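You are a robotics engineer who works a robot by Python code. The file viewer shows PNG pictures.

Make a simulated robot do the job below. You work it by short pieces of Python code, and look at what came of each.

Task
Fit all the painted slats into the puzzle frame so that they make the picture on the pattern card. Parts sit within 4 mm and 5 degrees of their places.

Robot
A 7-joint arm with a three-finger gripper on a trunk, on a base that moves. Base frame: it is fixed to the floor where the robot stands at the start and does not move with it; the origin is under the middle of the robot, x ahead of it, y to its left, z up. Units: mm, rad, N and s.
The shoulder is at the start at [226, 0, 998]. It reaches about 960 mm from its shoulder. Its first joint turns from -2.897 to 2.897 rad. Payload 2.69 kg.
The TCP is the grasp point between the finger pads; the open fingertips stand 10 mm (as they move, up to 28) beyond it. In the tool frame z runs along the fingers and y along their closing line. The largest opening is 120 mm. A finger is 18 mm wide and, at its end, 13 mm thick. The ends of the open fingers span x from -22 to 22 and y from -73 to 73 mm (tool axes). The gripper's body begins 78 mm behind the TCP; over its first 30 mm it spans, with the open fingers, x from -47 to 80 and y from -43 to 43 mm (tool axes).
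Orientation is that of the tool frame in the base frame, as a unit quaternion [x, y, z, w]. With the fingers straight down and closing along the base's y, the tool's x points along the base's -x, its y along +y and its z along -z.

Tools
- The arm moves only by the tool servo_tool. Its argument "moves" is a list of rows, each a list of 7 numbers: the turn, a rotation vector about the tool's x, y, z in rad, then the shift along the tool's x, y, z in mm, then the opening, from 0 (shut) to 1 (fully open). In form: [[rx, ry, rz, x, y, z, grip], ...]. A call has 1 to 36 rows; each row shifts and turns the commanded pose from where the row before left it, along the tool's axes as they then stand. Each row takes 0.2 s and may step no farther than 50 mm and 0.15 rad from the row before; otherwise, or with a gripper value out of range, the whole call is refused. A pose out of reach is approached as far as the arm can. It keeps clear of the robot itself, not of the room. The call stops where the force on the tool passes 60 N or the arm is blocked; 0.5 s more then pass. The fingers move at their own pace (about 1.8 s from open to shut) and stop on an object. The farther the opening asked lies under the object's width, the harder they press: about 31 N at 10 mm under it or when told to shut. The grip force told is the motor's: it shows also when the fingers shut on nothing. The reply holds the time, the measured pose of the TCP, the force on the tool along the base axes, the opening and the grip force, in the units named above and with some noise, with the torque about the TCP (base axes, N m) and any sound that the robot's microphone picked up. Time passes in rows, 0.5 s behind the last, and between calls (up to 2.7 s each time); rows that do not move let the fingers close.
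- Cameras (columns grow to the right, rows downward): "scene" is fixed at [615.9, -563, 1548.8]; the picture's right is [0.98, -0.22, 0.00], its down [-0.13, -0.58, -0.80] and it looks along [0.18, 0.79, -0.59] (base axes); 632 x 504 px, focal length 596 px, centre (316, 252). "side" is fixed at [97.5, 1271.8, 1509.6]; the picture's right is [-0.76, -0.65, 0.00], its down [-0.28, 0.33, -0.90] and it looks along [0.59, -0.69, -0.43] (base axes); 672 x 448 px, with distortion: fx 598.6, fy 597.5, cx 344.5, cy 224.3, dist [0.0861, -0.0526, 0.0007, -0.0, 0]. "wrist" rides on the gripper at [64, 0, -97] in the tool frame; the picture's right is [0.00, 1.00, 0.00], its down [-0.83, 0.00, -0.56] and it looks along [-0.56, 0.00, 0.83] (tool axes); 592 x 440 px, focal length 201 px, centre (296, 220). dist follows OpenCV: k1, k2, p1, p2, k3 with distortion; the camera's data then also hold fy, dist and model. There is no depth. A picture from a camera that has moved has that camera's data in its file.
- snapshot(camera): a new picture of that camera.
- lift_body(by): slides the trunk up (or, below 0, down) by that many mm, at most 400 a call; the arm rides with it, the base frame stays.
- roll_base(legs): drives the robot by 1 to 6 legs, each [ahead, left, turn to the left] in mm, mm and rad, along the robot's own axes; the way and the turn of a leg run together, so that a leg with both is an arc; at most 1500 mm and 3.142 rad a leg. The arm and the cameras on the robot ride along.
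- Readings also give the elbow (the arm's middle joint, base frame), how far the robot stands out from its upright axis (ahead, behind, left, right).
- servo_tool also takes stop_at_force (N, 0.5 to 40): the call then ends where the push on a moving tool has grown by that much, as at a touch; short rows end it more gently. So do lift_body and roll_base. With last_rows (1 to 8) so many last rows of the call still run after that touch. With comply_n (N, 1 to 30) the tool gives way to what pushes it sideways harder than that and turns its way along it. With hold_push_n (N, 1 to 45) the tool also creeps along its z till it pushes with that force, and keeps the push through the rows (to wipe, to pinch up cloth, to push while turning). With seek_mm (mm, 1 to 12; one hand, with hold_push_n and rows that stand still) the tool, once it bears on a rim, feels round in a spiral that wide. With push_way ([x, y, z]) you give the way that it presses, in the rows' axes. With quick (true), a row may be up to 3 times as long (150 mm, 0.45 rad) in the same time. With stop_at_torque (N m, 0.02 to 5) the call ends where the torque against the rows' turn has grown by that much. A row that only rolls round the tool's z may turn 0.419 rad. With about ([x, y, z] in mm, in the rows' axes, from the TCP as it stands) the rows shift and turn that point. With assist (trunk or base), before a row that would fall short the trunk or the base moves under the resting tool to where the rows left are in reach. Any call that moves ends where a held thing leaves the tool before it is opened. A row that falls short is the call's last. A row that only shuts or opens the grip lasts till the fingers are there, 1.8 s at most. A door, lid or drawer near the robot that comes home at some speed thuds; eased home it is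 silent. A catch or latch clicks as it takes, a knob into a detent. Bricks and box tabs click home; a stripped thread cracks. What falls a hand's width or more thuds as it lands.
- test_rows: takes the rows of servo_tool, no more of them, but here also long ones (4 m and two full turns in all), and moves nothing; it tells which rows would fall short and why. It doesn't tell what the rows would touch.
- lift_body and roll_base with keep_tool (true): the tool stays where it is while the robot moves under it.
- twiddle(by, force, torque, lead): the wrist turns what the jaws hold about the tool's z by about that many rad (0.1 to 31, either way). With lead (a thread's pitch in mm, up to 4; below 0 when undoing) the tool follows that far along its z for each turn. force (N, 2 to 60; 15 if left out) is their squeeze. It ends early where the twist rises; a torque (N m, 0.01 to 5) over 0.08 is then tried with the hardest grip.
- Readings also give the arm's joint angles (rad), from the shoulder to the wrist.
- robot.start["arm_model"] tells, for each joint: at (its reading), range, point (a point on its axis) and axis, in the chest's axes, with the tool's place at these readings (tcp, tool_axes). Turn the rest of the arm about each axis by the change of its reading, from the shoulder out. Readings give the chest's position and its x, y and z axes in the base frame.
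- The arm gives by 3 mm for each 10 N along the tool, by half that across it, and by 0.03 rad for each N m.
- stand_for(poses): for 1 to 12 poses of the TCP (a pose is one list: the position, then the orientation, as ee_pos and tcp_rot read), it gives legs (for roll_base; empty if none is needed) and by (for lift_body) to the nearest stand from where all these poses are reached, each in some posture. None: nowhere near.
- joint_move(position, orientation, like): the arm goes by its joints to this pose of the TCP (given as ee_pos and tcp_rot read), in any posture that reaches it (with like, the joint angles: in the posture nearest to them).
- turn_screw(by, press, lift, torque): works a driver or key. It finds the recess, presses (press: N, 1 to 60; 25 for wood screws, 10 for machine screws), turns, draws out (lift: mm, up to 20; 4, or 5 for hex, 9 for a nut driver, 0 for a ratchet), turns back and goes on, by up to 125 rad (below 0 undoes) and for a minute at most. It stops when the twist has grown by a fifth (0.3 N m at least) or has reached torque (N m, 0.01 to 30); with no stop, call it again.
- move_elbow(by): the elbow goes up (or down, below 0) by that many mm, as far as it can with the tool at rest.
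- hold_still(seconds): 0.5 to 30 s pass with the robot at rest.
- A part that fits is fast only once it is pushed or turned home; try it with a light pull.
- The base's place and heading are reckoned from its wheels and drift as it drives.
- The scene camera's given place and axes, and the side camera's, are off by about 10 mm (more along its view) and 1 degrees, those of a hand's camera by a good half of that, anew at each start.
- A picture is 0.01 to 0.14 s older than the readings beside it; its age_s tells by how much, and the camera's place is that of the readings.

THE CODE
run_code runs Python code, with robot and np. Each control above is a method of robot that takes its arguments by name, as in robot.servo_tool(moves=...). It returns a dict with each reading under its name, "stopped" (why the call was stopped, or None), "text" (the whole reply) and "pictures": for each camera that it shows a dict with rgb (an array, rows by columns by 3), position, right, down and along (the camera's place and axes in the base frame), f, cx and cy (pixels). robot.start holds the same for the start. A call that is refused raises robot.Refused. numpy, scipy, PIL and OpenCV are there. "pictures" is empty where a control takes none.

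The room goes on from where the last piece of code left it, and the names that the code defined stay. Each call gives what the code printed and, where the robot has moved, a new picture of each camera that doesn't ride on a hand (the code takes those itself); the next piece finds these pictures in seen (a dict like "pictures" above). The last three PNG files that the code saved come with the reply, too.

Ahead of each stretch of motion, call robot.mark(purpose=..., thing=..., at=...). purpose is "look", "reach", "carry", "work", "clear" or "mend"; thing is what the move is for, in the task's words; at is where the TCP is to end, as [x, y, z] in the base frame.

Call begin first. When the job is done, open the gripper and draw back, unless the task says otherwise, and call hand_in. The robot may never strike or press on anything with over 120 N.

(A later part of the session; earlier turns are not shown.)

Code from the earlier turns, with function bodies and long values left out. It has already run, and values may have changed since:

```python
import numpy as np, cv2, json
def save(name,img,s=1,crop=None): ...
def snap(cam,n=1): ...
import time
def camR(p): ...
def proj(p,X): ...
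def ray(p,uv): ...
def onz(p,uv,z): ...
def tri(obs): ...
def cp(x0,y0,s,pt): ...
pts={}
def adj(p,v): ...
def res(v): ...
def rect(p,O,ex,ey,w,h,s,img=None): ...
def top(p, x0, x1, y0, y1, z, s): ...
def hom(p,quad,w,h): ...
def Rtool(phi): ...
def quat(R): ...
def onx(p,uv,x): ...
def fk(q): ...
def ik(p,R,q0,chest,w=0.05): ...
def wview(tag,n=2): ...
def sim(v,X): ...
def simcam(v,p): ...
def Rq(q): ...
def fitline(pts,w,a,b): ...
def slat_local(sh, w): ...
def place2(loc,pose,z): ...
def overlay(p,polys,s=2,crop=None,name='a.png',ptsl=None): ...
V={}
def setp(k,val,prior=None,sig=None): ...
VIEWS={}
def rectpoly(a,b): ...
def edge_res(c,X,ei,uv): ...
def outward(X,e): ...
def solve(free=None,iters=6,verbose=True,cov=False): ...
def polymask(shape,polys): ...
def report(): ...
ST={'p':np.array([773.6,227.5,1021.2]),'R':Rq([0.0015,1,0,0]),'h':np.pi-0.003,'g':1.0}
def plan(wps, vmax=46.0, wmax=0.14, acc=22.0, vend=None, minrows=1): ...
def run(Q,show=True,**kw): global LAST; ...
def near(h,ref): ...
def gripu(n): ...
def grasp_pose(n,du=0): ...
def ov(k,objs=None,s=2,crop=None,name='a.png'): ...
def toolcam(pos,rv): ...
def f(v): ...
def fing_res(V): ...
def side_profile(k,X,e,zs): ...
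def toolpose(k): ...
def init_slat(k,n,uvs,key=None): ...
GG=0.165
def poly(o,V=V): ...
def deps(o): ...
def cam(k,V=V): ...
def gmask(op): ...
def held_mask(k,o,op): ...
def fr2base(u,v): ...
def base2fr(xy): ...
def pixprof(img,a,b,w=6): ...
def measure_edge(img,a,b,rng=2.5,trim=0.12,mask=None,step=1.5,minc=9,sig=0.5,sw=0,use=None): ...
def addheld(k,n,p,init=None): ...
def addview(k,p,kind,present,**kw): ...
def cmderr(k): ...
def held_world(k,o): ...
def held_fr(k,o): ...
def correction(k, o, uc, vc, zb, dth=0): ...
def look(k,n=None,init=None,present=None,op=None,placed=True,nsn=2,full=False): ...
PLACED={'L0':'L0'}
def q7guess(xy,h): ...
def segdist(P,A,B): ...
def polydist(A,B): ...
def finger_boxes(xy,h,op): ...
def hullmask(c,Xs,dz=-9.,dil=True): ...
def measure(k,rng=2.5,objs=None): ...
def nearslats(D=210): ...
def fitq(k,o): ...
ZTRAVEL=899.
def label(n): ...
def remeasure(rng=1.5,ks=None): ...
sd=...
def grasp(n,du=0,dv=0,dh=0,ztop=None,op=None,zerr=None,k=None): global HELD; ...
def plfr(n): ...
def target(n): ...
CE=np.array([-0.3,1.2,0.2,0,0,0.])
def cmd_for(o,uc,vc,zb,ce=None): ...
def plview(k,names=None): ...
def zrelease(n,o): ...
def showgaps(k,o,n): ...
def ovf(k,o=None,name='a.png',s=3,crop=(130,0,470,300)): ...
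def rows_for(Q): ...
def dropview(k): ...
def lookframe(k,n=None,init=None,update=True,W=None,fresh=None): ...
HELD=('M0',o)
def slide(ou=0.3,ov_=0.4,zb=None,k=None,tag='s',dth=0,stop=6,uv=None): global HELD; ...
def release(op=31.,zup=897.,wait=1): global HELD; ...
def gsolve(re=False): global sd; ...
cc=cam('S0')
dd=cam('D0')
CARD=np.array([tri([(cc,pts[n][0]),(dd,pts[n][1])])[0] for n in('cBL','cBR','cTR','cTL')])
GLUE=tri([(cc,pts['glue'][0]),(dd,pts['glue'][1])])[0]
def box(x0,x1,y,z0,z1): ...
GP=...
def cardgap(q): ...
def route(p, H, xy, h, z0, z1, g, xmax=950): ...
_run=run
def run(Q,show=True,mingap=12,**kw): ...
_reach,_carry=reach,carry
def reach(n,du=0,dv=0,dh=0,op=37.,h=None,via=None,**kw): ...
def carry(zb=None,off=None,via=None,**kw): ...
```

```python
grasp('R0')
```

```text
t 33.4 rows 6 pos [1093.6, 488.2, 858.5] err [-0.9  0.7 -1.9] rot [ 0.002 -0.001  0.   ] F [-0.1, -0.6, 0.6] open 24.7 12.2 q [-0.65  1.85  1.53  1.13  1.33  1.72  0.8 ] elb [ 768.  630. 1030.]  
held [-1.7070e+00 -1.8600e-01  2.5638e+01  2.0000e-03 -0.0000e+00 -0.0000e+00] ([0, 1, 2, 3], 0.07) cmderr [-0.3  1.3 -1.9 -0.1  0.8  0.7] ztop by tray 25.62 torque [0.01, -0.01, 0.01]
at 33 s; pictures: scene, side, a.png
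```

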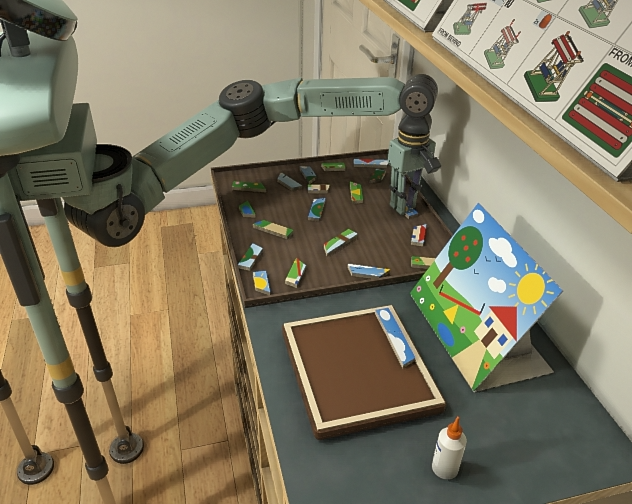

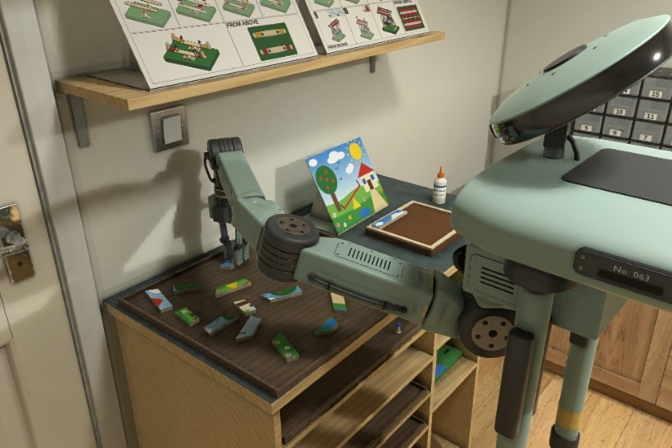

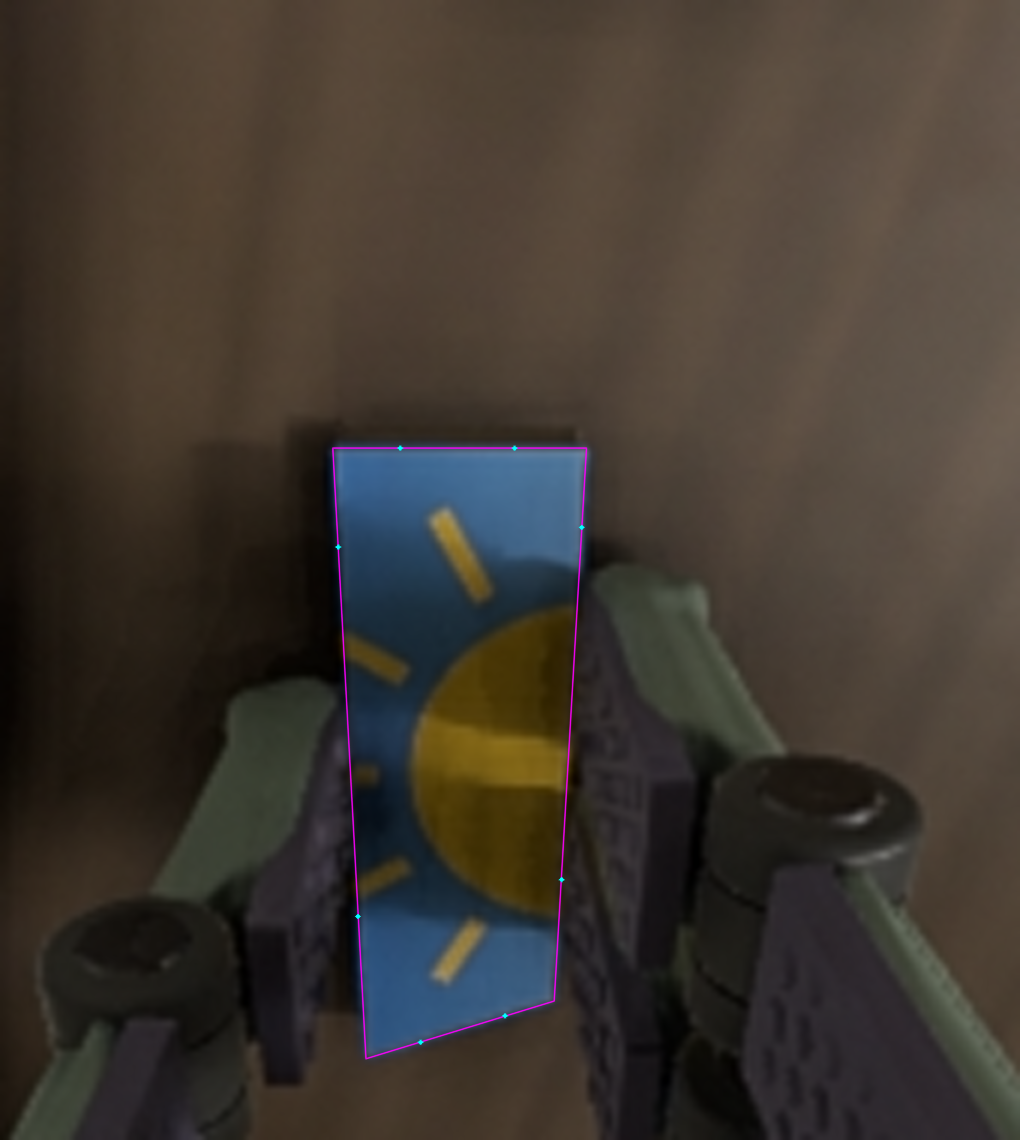

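```python
carry(zb=5.3,off=(4.0,-1.5))
```

```text
t 37.3 rows 18 pos [934.8, -7.1, 879.3] err [ 0.9  0.7 -1.5] rot [ 0.001  0.001 -0.001] F [0.7, 0.5, -0.7] open 24.7 12.5 q [0.3  1.91 1.62 0.92 1.27 1.74 0.31] elb [ 784.  315. 1046.]  
held corners [[23.91, 87.06, 4.31], [103.01, 86.44, 3.69], [102.81, 61.54, 3.67], [33.59, 62.08, 4.21]]
off target du 3.77 dv -1.40 zb 3.97 yaw -0.0079 tips over floor 8.85 right rim gap -2.36 bottom gap 149.66 cmderr [-0.7  1.2 -1.4  1.   2.3 -4.7] hd [-2.004e+00 -1.500e-01  2.618e+01  3.000e-03 -7.000e-03  3.000e-03] ([0, 1, 2], 0.16)
at 37 s; pictures: scene, side, a.png
```

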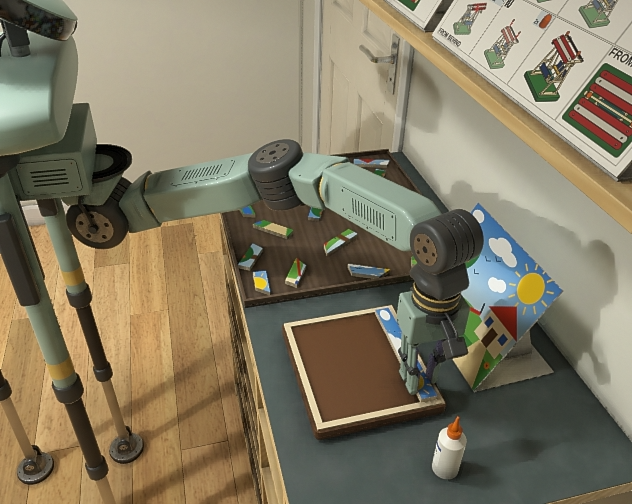

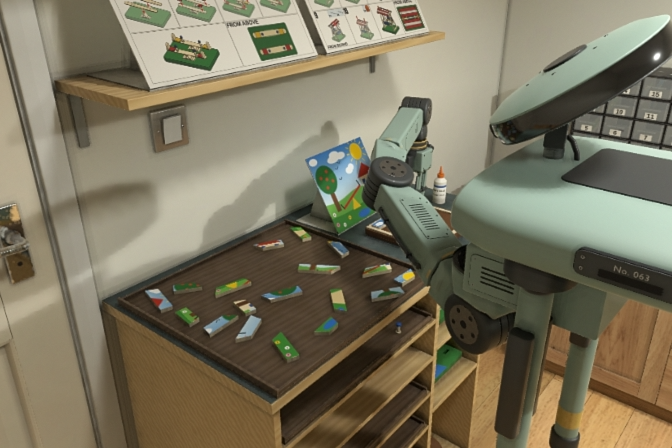

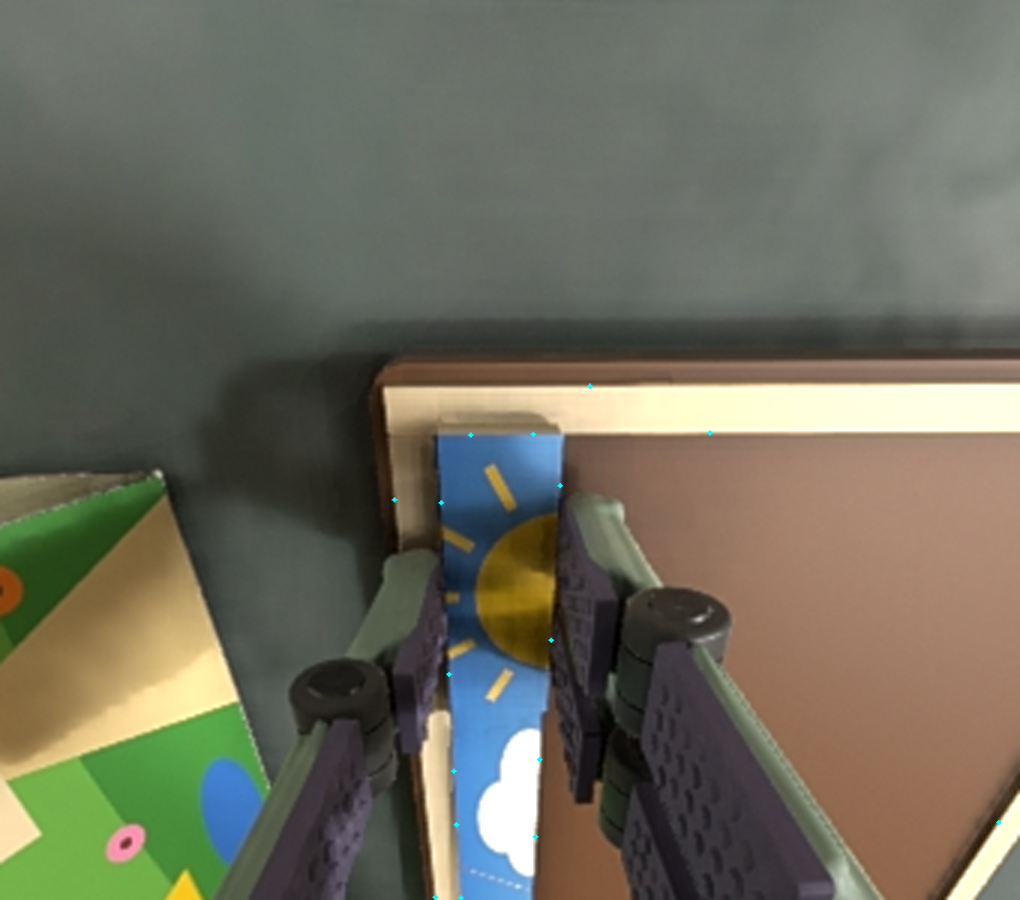

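```python
def addheld(k,n,p,init=None):
    key=n+k; o=('hd',key); v=np.array(init,float)
    if k[0]=='g': setp('hd'+key,v,prior=[v[0],-0.15,v[2],0,0,0],sig=[5,1.,1.0,.005,.005,.02]); rr=(4,2,1.5)
    else:
        g=V['hd'+n+'g'+n]; setp('hd'+key,g,sig=[.2,.15,.15,.003,.003,.004]); rr=(2,1.5)
    VIEWS[k+'h']=dict(p=p,kind='wrist',tool=True,present={},objs=[o]); setp('cam'+k+'h',np.zeros(6),sig=1e-4)
    for rng in rr:
        measure(k+'h',rng); solve(['hd'+key],verbose=False)
    return o
o=addheld('cR0','R0',VIEWS['cR0']['p'],np.zeros(6)); HELD=('R0',o); showgaps('cR0',o,'R0')
n='R0'; uc,vc,s=target(n)
q=correction('cR0',o,uc+0.2,vc-0.15,5.0); q0=np.r_[ST['p'],ST['h']]; print((q-q0).round(3))
r=run([(*(q0+(q-q0)*[.65,.65,1,1]),GG),(*q,GG)],stop_at_force=6)
o=lookframe('sR0',n,np.zeros(6)); HELD=(n,o); showgaps('sR0',o,n); ovf('sR0',o)
```

```text
held corners [[24.08, 87.01, 4.56], [103.18, 86.54, 4.44], [103.03, 61.63, 4.45], [33.81, 62.05, 4.55]]
off target du 3.97 dv -1.37 zb 4.50 yaw -0.0060 tips over floor 8.85 right rim gap -2.53 bottom gap 149.76 cmderr [-0.7  1.2 -1.4  1.   2.3 -4.7] hd [-1.8100e+00 -1.7600e-01  2.5652e+01  2.0000e-03 -0.0000e+00  1.0000e-03] ([0, 1, 2], 0.31)
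[1.127 3.798 0.502 0.006]
t 38.2 rows 2 pos [934.8, -2.8, 881.5] err [-0.3  1.2  0.2] rot [0.    0.    0.001] F [0.0, -0.2, -0.7] open 24.7 12.0 q [0.29 1.91 1.62 0.93 1.27 1.74 0.3 ] elb [ 786.  322. 1048.]  
held corners [[20.49, 87.39, 6.16], [99.59, 87.72, 5.85], [99.69, 62.82, 5.81], [30.47, 62.53, 6.09]]
off target du 0.54 dv -0.56 zb 5.98 yaw 0.0043 tips over floor 10.23 right rim gap 0.95 bottom gap 150.65 cmderr [-1.1  0.8 -0.5  1.4  0.3 -2.5] hd [-1.8470e+00 -1.2900e-01  2.5561e+01  2.0000e-03 -3.0000e-03 -1.0000e-03] ([0, 1, 2, 3], 0.4)
at 38 s; pictures: scene, side, a.png
```

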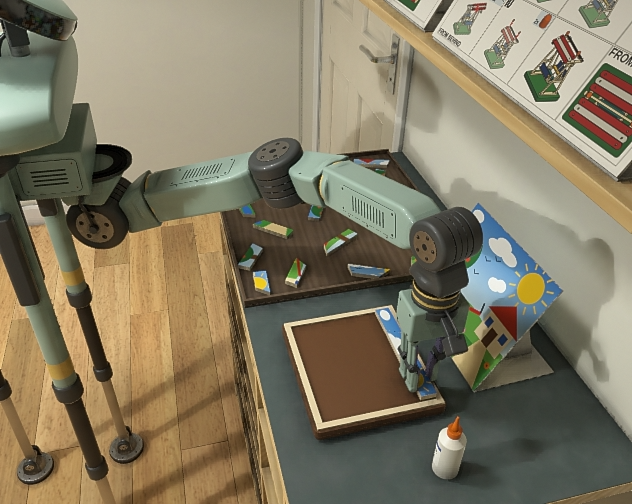

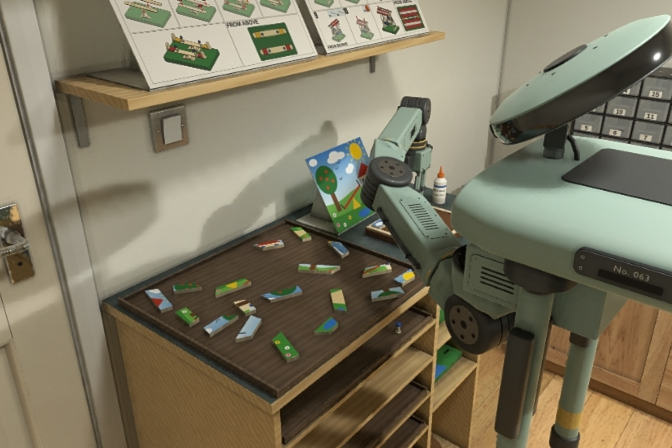

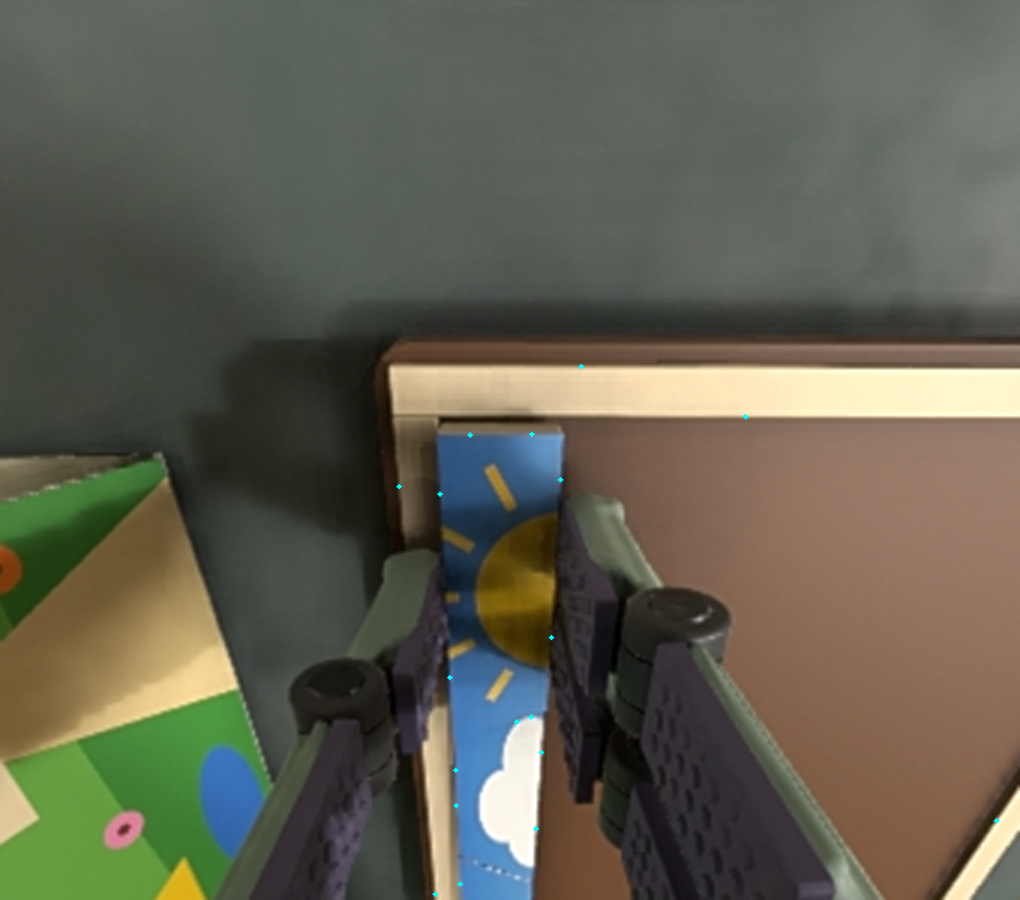

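```python
q=np.r_[ST['p'],ST['h']]
r=run([(*(q-[0,0,3,0]),GG),(*(q-[0,0,5.0,0]),GG)],stop_at_force=4)
o=lookframe('tR0','R0',np.zeros(6)); HELD=('R0',o); showgaps('tR0',o,'R0'); ovf('tR0',o)
if not r['stopped'] and np.linalg.norm(r['wrist_force'])<2.5: release(); gsolve()
```

```text
t 38.9 rows 2 pos [935.2, -3.6, 876.4] err [0.1 0.4 0.1] rot [0.    0.    0.001] F [-0.5, -0.2, 0.2] open 24.7 12.1 q [0.28 1.9  1.62 0.94 1.27 1.73 0.3 ] elb [ 788.  320. 1045.]  
held corners [[20.61, 87.86, 0.5], [99.71, 88.01, 0.38], [99.75, 63.11, 0.4], [30.53, 62.98, 0.51]]
off target du 0.58 dv -0.19 zb 0.45 yaw 0.0018 tips over floor 4.83 right rim gap 0.90 bottom gap 151.10 cmderr [-0.7  0.9 -0.9  1.   2.4 -2.2] hd [-1.694e+00 -1.830e-01  2.568e+01  2.000e-03 -1.000e-03  2.000e-03] ([0, 1, 2], 0.23)
t 40.6 rows 5 pos [935.0, -2.1, 898.1] err [-0.1  1.9  1.1] rot [0.    0.    0.001] F [-0.4, 0.6, -0.1] open 31.0 0.0 q [0.3  1.93 1.61 0.89 1.26 1.76 0.32] elb [ 780.  315. 1054.]  
placed [[20.81, 87.38], [99.9, 87.87], [100.06, 62.97], [30.83, 62.54]] ([0, 1, 2], 0.21) half [100.65  88.12]
n 1314 med|r| 0.095 p90 0.308
w 24.879 rowlen 200.16 fdim [220.41 195.61 201.22 176.33] fr [857.3974  59.3503  -1.5426] zrim 843.86 ztray 833.02 zpl 849.01 t 3.3
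at 41 s; pictures: scene, side, a.png, b.png
```

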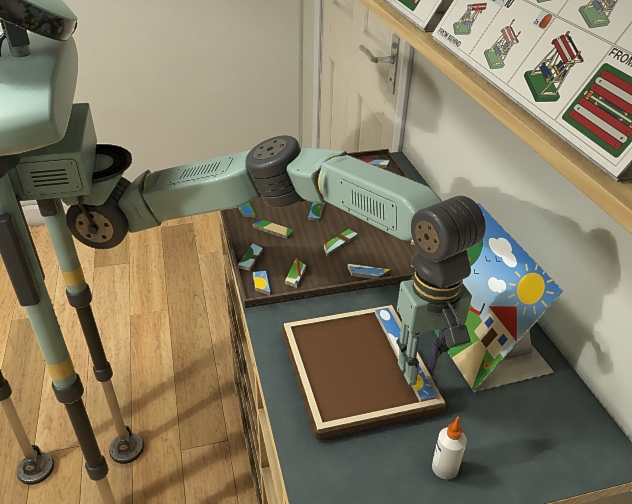

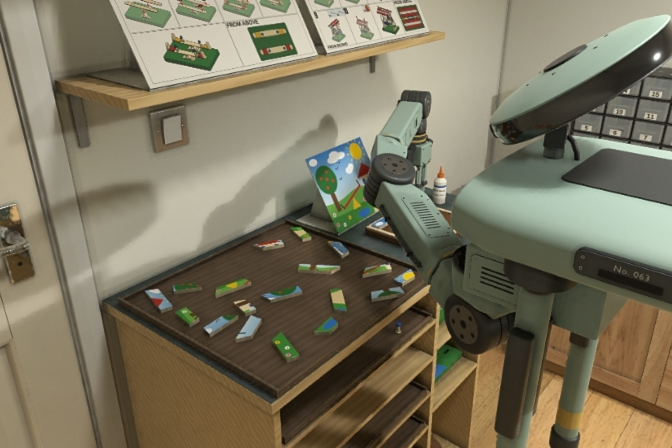

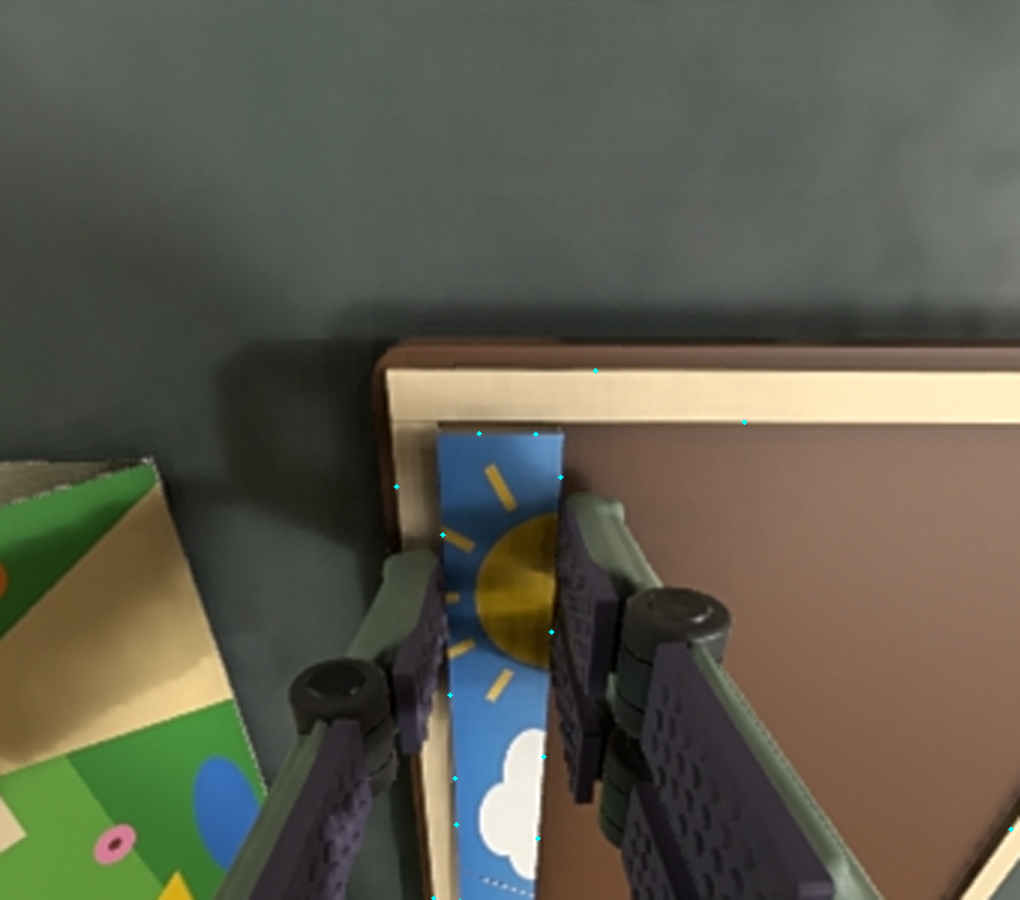

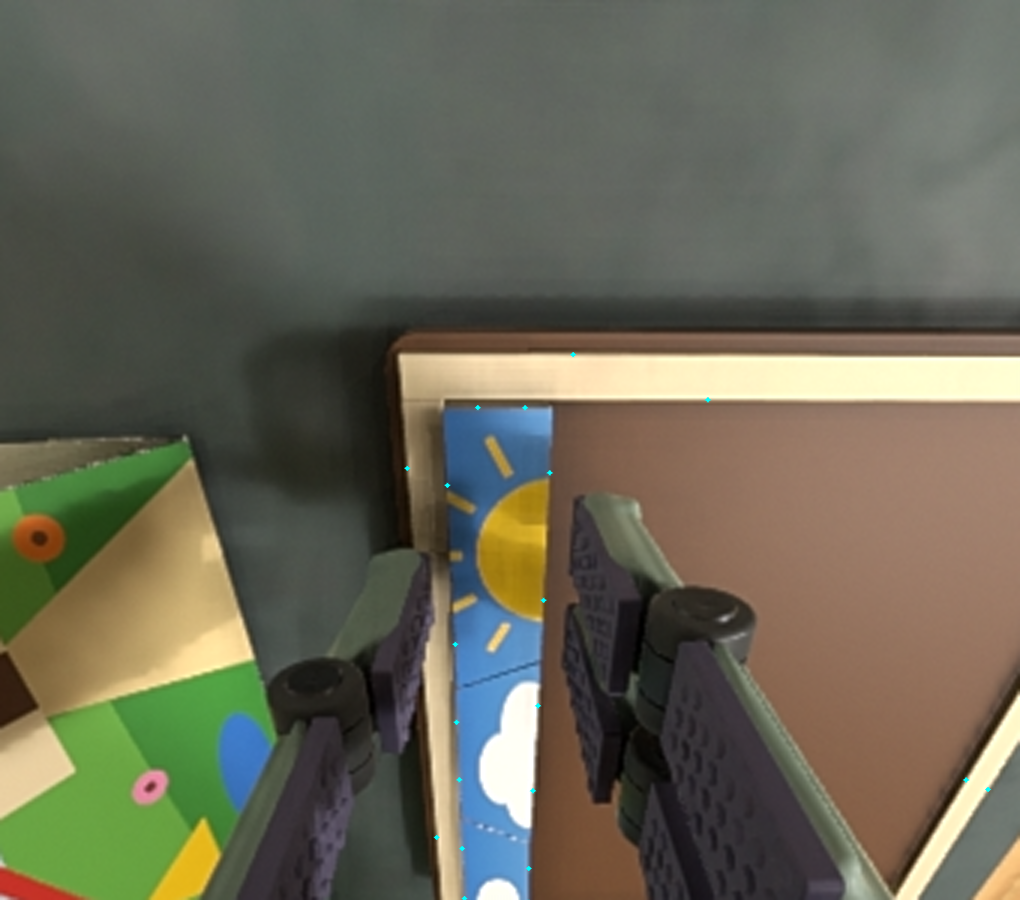

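```python
reach('L1')
```

```text
t 45.7 rows 23 pos [898.3, 520.2, 878.3] err [-0.6  0.1 -0.2] rot [-0.003 -0.002 -0.004] F [0.4, -0.7, -0.3] open 36.6 0.0 q [-1.21  1.93  1.32  1.92  1.14  1.66 -1.95] elb [ 623.  752. 1066.]  
fit ([0, 1, 2, 3], 0.42) cmderr [-1.   1.2 -0.7 -4.6 -0.2 -4.4] camd [ 0.6  0.4 -1.3]
at 46 s; pictures: scene, side, a.png
```

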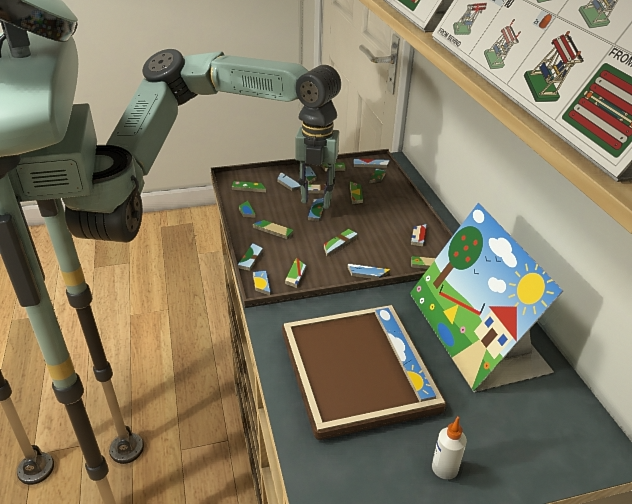

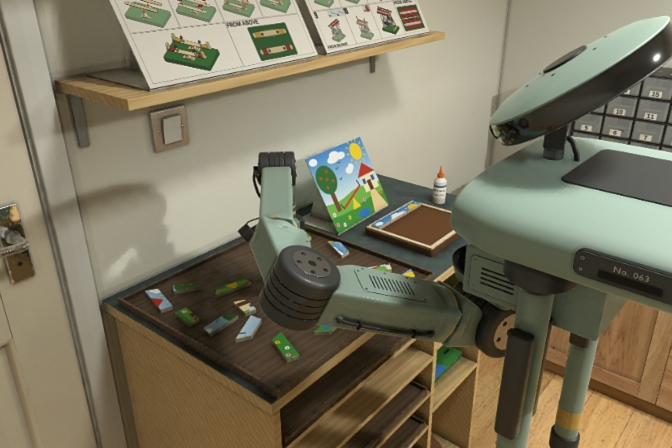

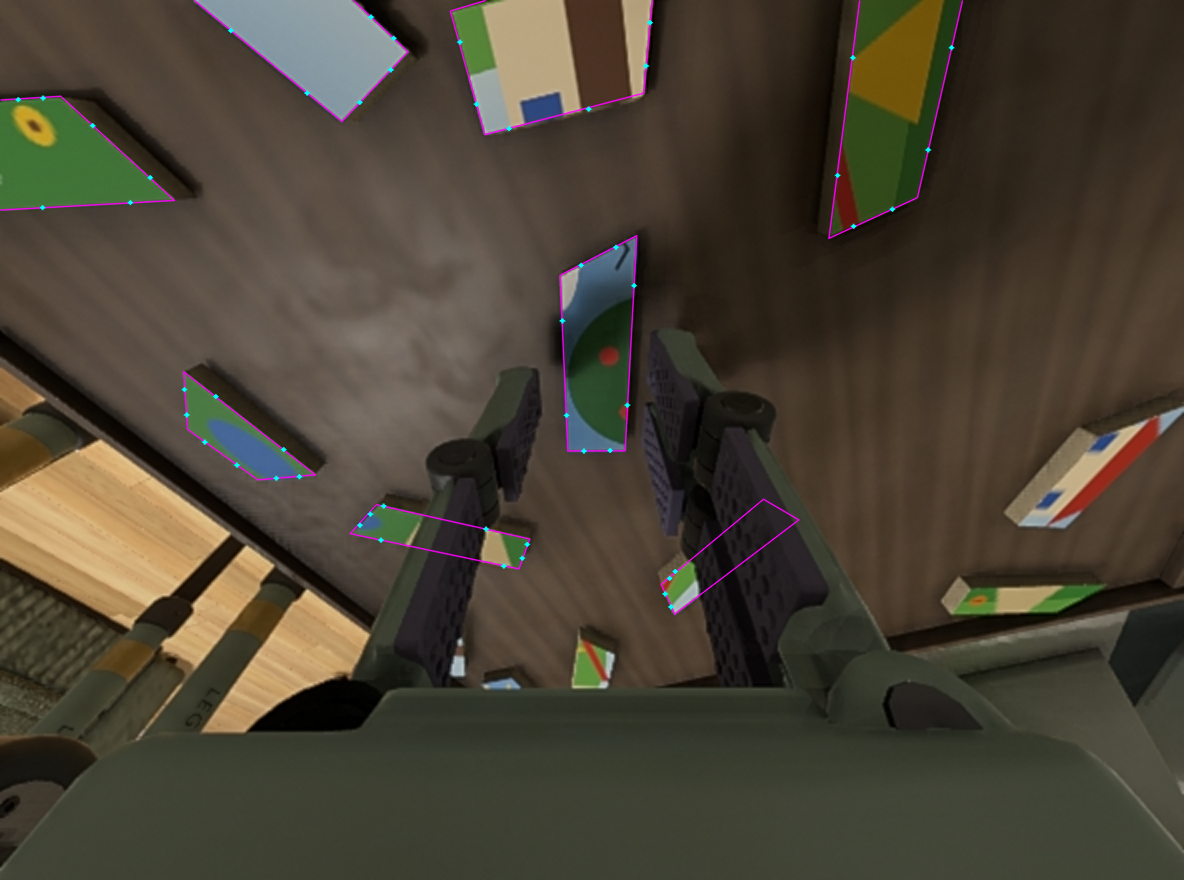

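```python
gsolve(); ZTOP=25.8
grasp('L1')
v=V['hd'+HELD[1][1]]
if 24<v[2]<27 and 24<LAST['opening']<25.5:
    CE[:3]=[-0.7,1.2,-0.3]; carry(off=(2.5,-3.))
```

```text
n 1366 med|r| 0.095 p90 0.315
w 24.868 rowlen 200.05 fdim [220.38 195.58 201.18 176.3 ] fr [857.4118  59.3282  -1.5424] zrim 843.93 ztray 833.10 zpl 849.11 t 3.4
t 47.7 rows 6 pos [900.2, 519.0, 859.4] err [ 0.2  0.1 -0.1] rot [-0.002 -0.001  0.001] F [-0.4, -0.1, 0.3] open 25.0 14.3 q [-1.2   1.92  1.35  1.94  1.17  1.64 -1.96] elb [ 624.  752. 1058.]  
held [ 2.6330e+00 -1.5700e-01  2.7234e+01  0.0000e+00  2.0000e-03  2.0000e-03] ([0, 1, 2, 3], 0.1) cmderr [-0.8  1.1  0.5 -2.4  0.4 -0.7] ztop by tray 26.83 torque [0.01, -0.02, 0.01]
at 48 s; pictures: scene, side, a.png
```

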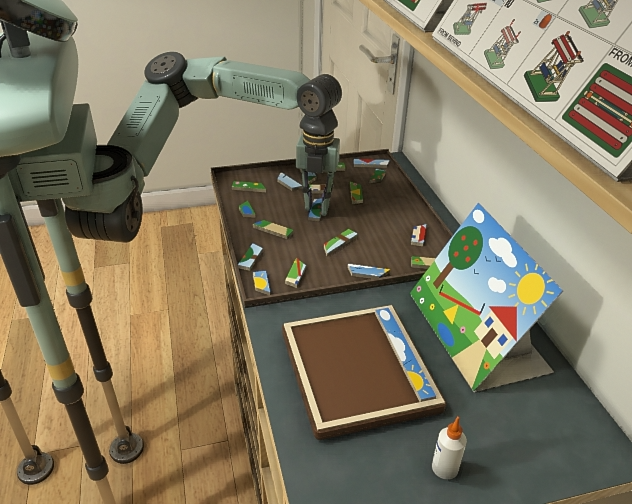

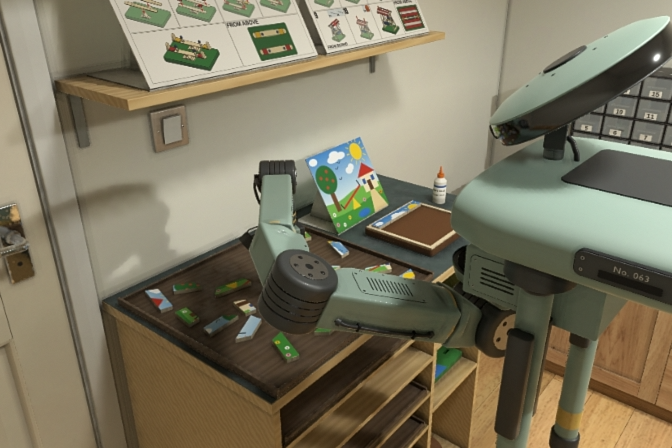

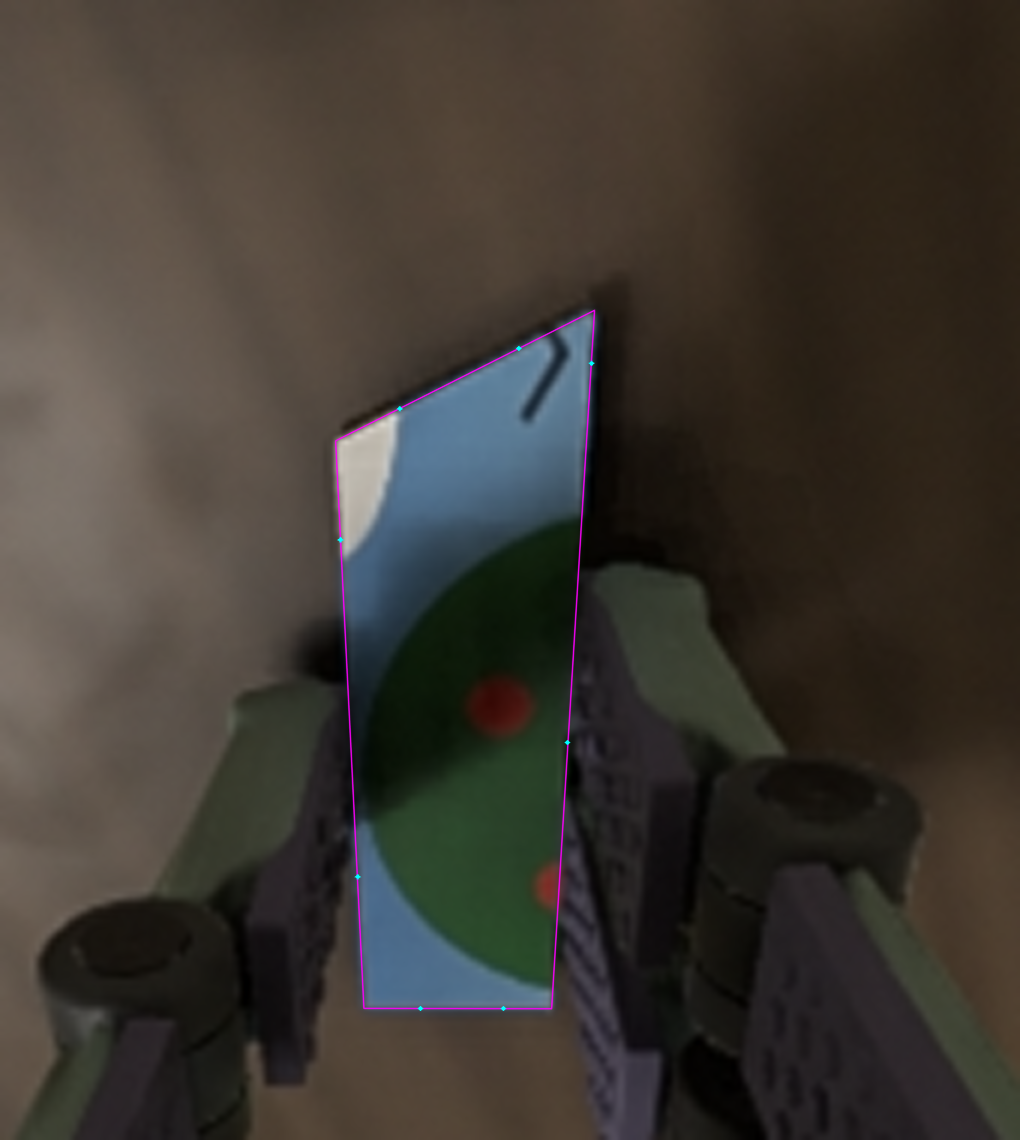

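```python
n,o=HELD; uc,vc,s=target(n)
robot.mark(purpose='carry',thing=label(n),at=[*cmd_for(o,uc,vc,4.5)[:3]])
r=run(plan([(*ST['p'][:2],ST['p'][2]+12,ST['h'],GG)],acc=16))
W=wview('lL1',2); o2=addheld('lL1','L1',W,np.zeros(6)); print(V['hd'+o2[1]].round(3),fitq('lL1h',o2))
save('a.png',np.hstack([VIEWS['gL1']['p']['rgb'][110:250,250:345],W['rgb'][110:250,250:345]])*1.6,7)
```

```text
t 48.5 rows 2 pos [899.9, 520.4, 872.1] err [-0.1  1.5  0.6] rot [-0.002 -0.001  0.001] F [1.1, 0.7, -0.5] open 25.0 14.9 q [-1.21  1.93  1.33  1.92  1.15  1.65 -1.96] elb [ 623.  752. 1060.]  
[ 2.5680e+00 -1.5300e-01  2.7266e+01  0.0000e+00  3.0000e-03  1.0000e-03] ([0, 1, 2, 3], 0.04)
at 49 s; pictures: scene, side, a.png
```

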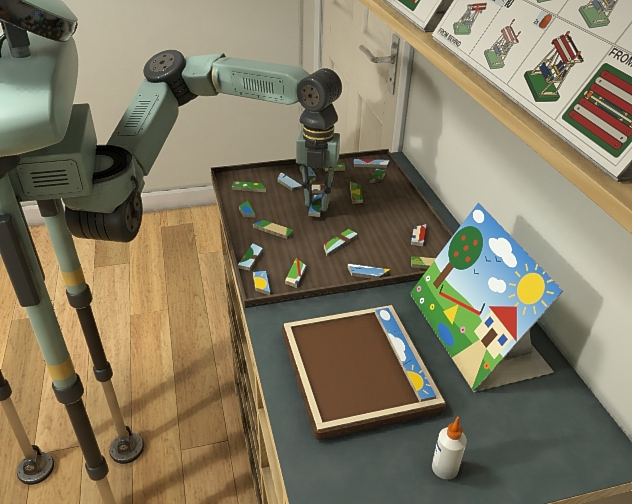

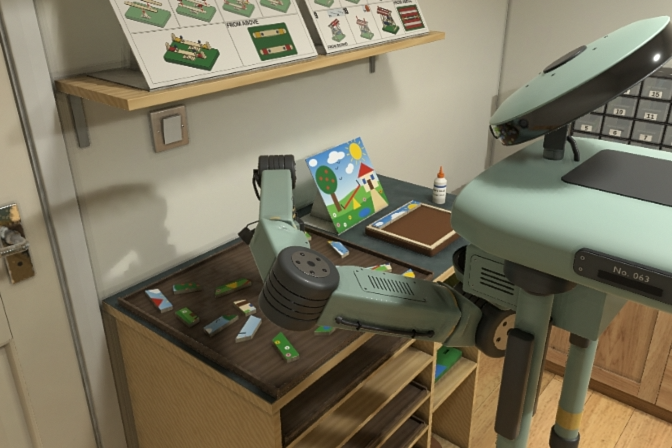

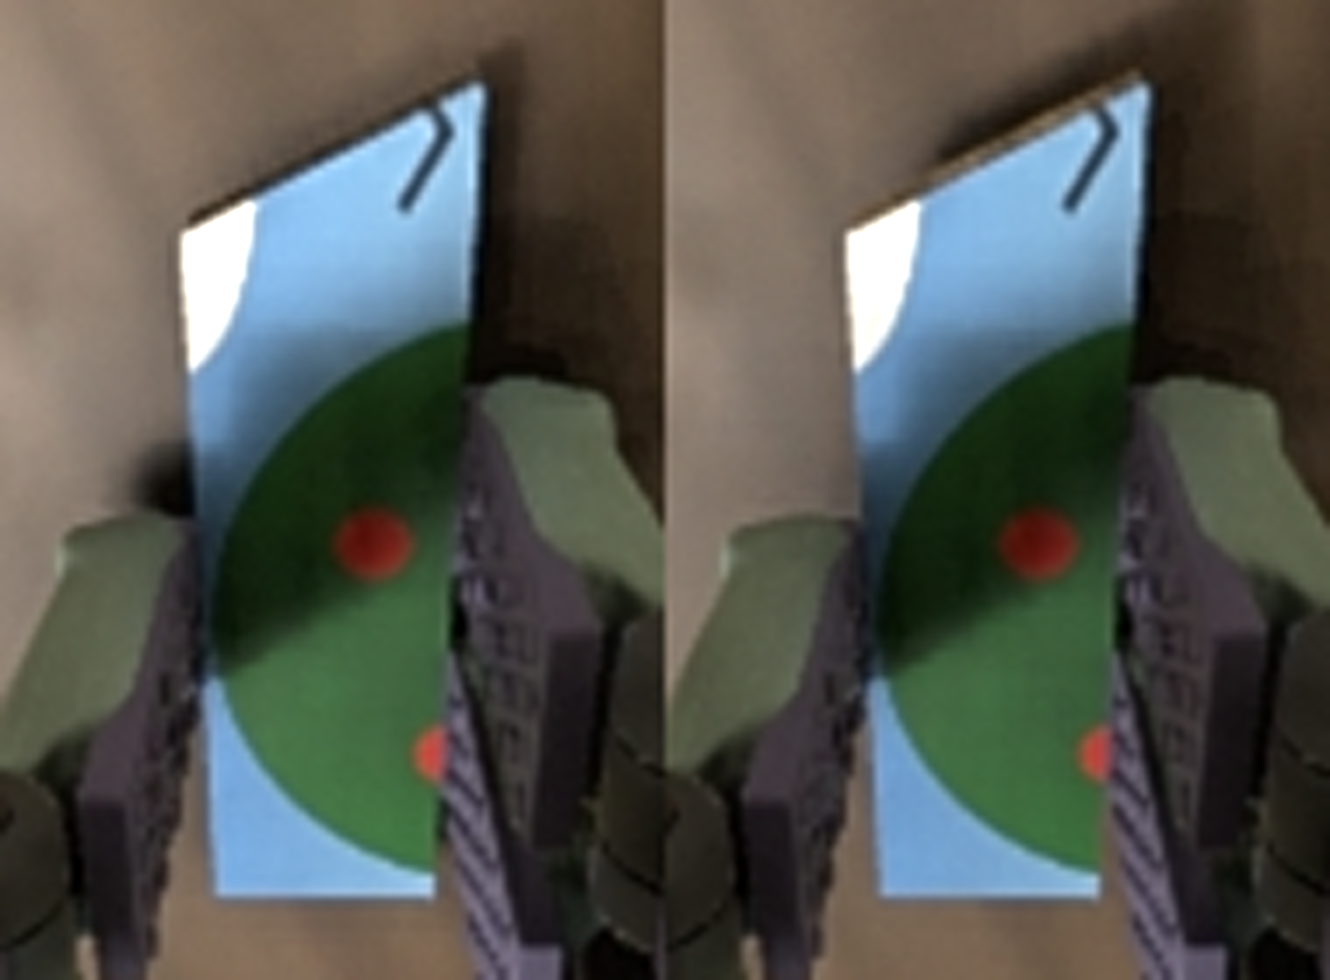

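```python
def carry(zb=None,off=None,via=None,dry=False,lift=14):
    global HELD
    n,o=HELD; uc,vc,s=target(n); zb=zb or zrelease(n,o)
    du,dv=off or ((2.5,-3.) if n[0]=='L' else (3*s+3.3*np.hypot(1,s),-3.))
    q=cmd_for(o,uc+du,vc+dv,zb); p=ST['p']; H=ST['h']; h=q[3]
    via=via or route(p,H,q[:2],h,ZTRAVEL-4,ZTRAVEL+2,GG)
    Q=list(plan(([(p[0],p[1],p[2]+lift,H,GG)] if lift else [])+via+[(*q[:2],891.5,h,GG)],acc=16))
    dz=891.5-q[2]; Q+=[(*q[:2],q[2]+dz*f,h,GG) for f in((.68,.32,.08,0) if dz>14 else (.6,.18,0))]
    t=robot.test_rows(moves=rows_for(Q[:36]))['text']
    if dry or 'every row is in reach' not in t or len(Q)>36: print(t,len(Q)); print(np.round(Q,2)); return None
    robot.mark(purpose='carry',thing=label(n),at=[*cmd_for(o,uc,vc,zb)[:3]])
    run(Q); k='c'+n; o=lookframe(k,n,V['hd'+o[1]]); HELD=(n,o); showgaps(k,o,n); ovf(k,o); return k
CE[:3]=[-0.7,1.2,-0.5]; carry(lift=0)
```

```text
t 54.3 rows 26 pos [906.6, 121.9, 880.2] err [ 2.6  0.7 -0.8] rot [-0.     0.003  0.004] F [-1.1, 0.1, -0.8] open 25.0 14.5 q [-0.14  1.84  1.37  1.49  1.31  1.78  0.12] elb [ 816.  462. 1034.]  
held corners [[-98.39, 61.92, 3.4], [-26.28, 62.12, 3.65], [-14.4, 37.29, 3.74], [-98.31, 37.05, 3.45]]
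off target du 2.24 dv -1.25 zb 3.56 yaw 0.0028 tips over floor 9.62 right rim gap 114.99 bottom gap 125.21 cmderr [ 1.1  1.4 -0.7  0.2  2.5  1.4] hd [ 2.5730e+00 -1.7300e-01  2.7361e+01  0.0000e+00  4.0000e-03  0.0000e+00] ([0, 1, 2, 3], 0.06)
at 54 s; pictures: scene, side, a.png
```

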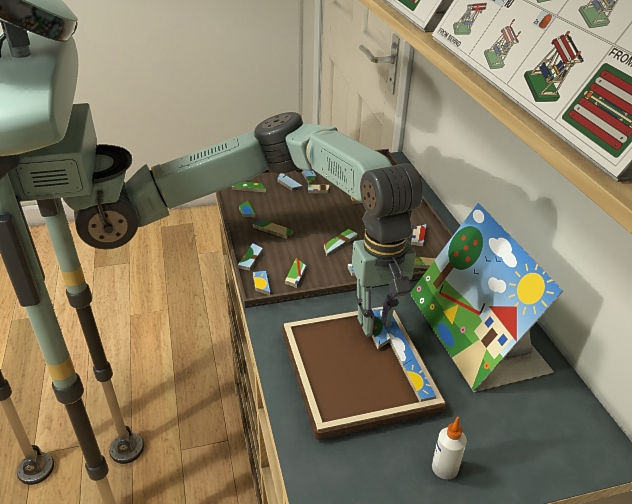

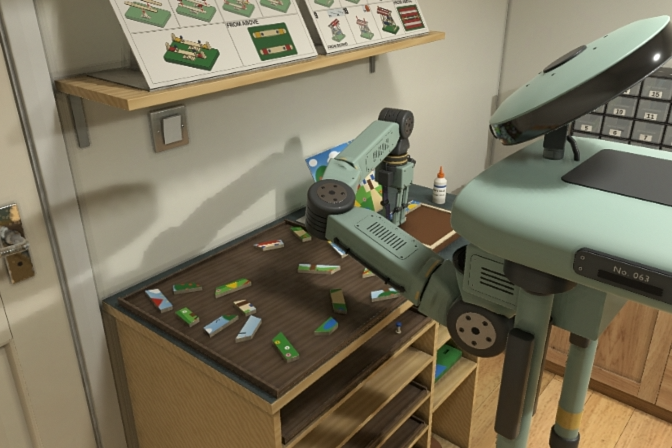

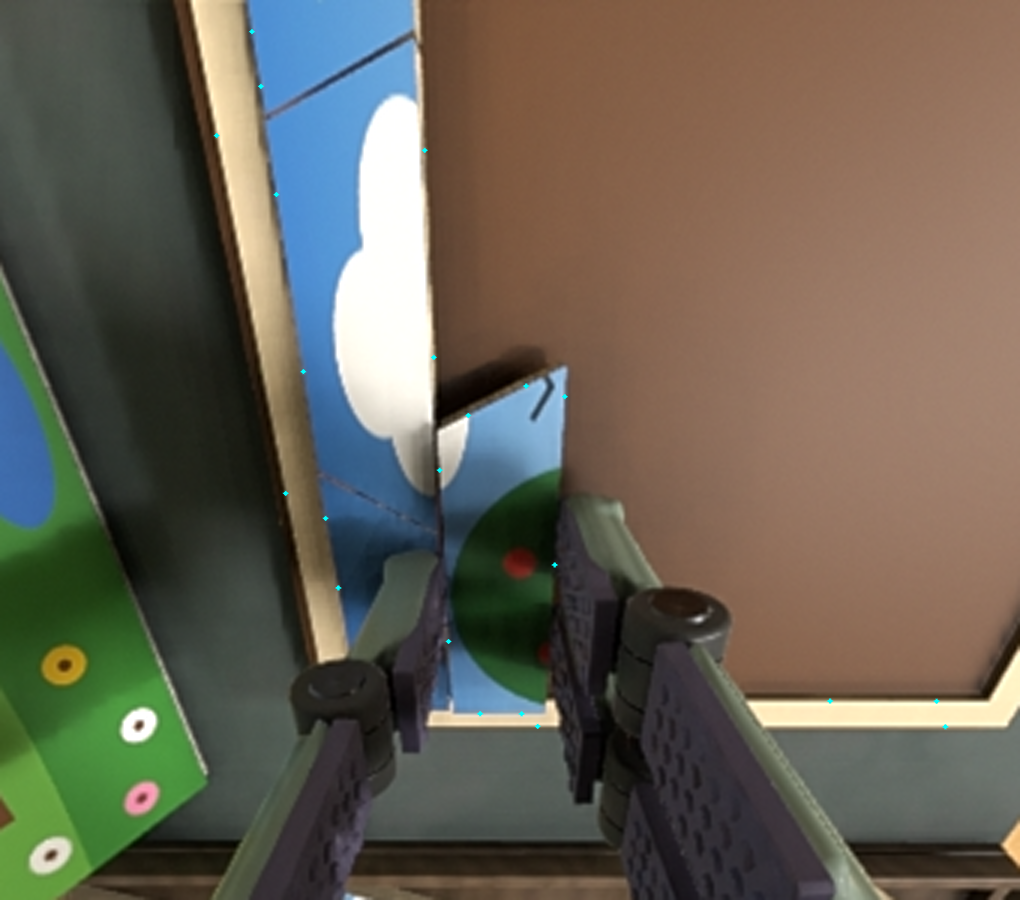

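```python
def slide(ou=None,ov_=0.3,zb=None,k=None,tag='s',dth=0,stop=6,uv=None,still=2):
    global HELD
    n,o=HELD; k=k or o[1][2:]; uc,vc,s=target(n); zb=zb or zrelease(n,o)
    if ou is None: ou={'L':-0.4,'M':0.3,'R':0.25}[n[0]]
    if uv: uc,vc=uv
    q=correction(k,o,uc-ou,vc+ov_,zb,dth); q0=np.r_[ST['p'],ST['h']]; d=q-q0; print('move',d.round(3))
    Q=([q0+d*[.7,.6,1,1],q] if np.linalg.norm(d[:2])>1.5 else [q])+[q]*still
    r=run([(*x,GG) for x in Q],stop_at_force=stop); print('meanF',r.get('mean force'),'torque',r['torque'])
    k=tag+n; o=lookframe(k,n,V['hd'+o[1]]); HELD=(n,o); showgaps(k,o,n); ovf(k,o); return k
slide()
for m in PLACED: print(m,plfr(m).round(2).tolist())
```

```text
move [ 1.508  1.881  0.179 -0.003]
t 55.3 rows 4 pos [906.8, 123.4, 880.9] err [ 1.3  0.3 -0.3] rot [-0.     0.003  0.007] F [0.5, -0.2, -0.1] open 25.0 14.2 q [-0.14  1.84  1.37  1.49  1.31  1.78  0.13] elb [ 819.  464. 1030.]  
meanF [-0.2, 0.12, -0.15] torque [-0.03, 0.04, -0.01]
held corners [[-99.99, 63.2, 3.41], [-27.89, 63.41, 3.71], [-16.0, 38.58, 3.8], [-99.91, 38.33, 3.45]]
off target du 0.64 dv 0.03 zb 3.59 yaw 0.0029 tips over floor 9.64 right rim gap 116.59 bottom gap 126.48 cmderr [ 0.8  1.2 -0.8 -0.9  1.8  4.3] hd [ 2.5710e+00 -1.7900e-01  2.7347e+01  0.0000e+00  3.0000e-03  0.0000e+00] ([0, 1, 2, 3], 0.07)
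L0 [[-100.71, 87.21], [-36.1, 88.38], [-49.66, 63.26], [-100.25, 62.35]]
M0 [[-35.64, 88.1], [20.48, 87.7], [30.15, 62.76], [-49.82, 63.33]]
R0 [[20.75, 87.53], [99.82, 87.94], [99.96, 63.07], [30.73, 62.71]]
at 55 s; pictures: scene, side, a.png
```

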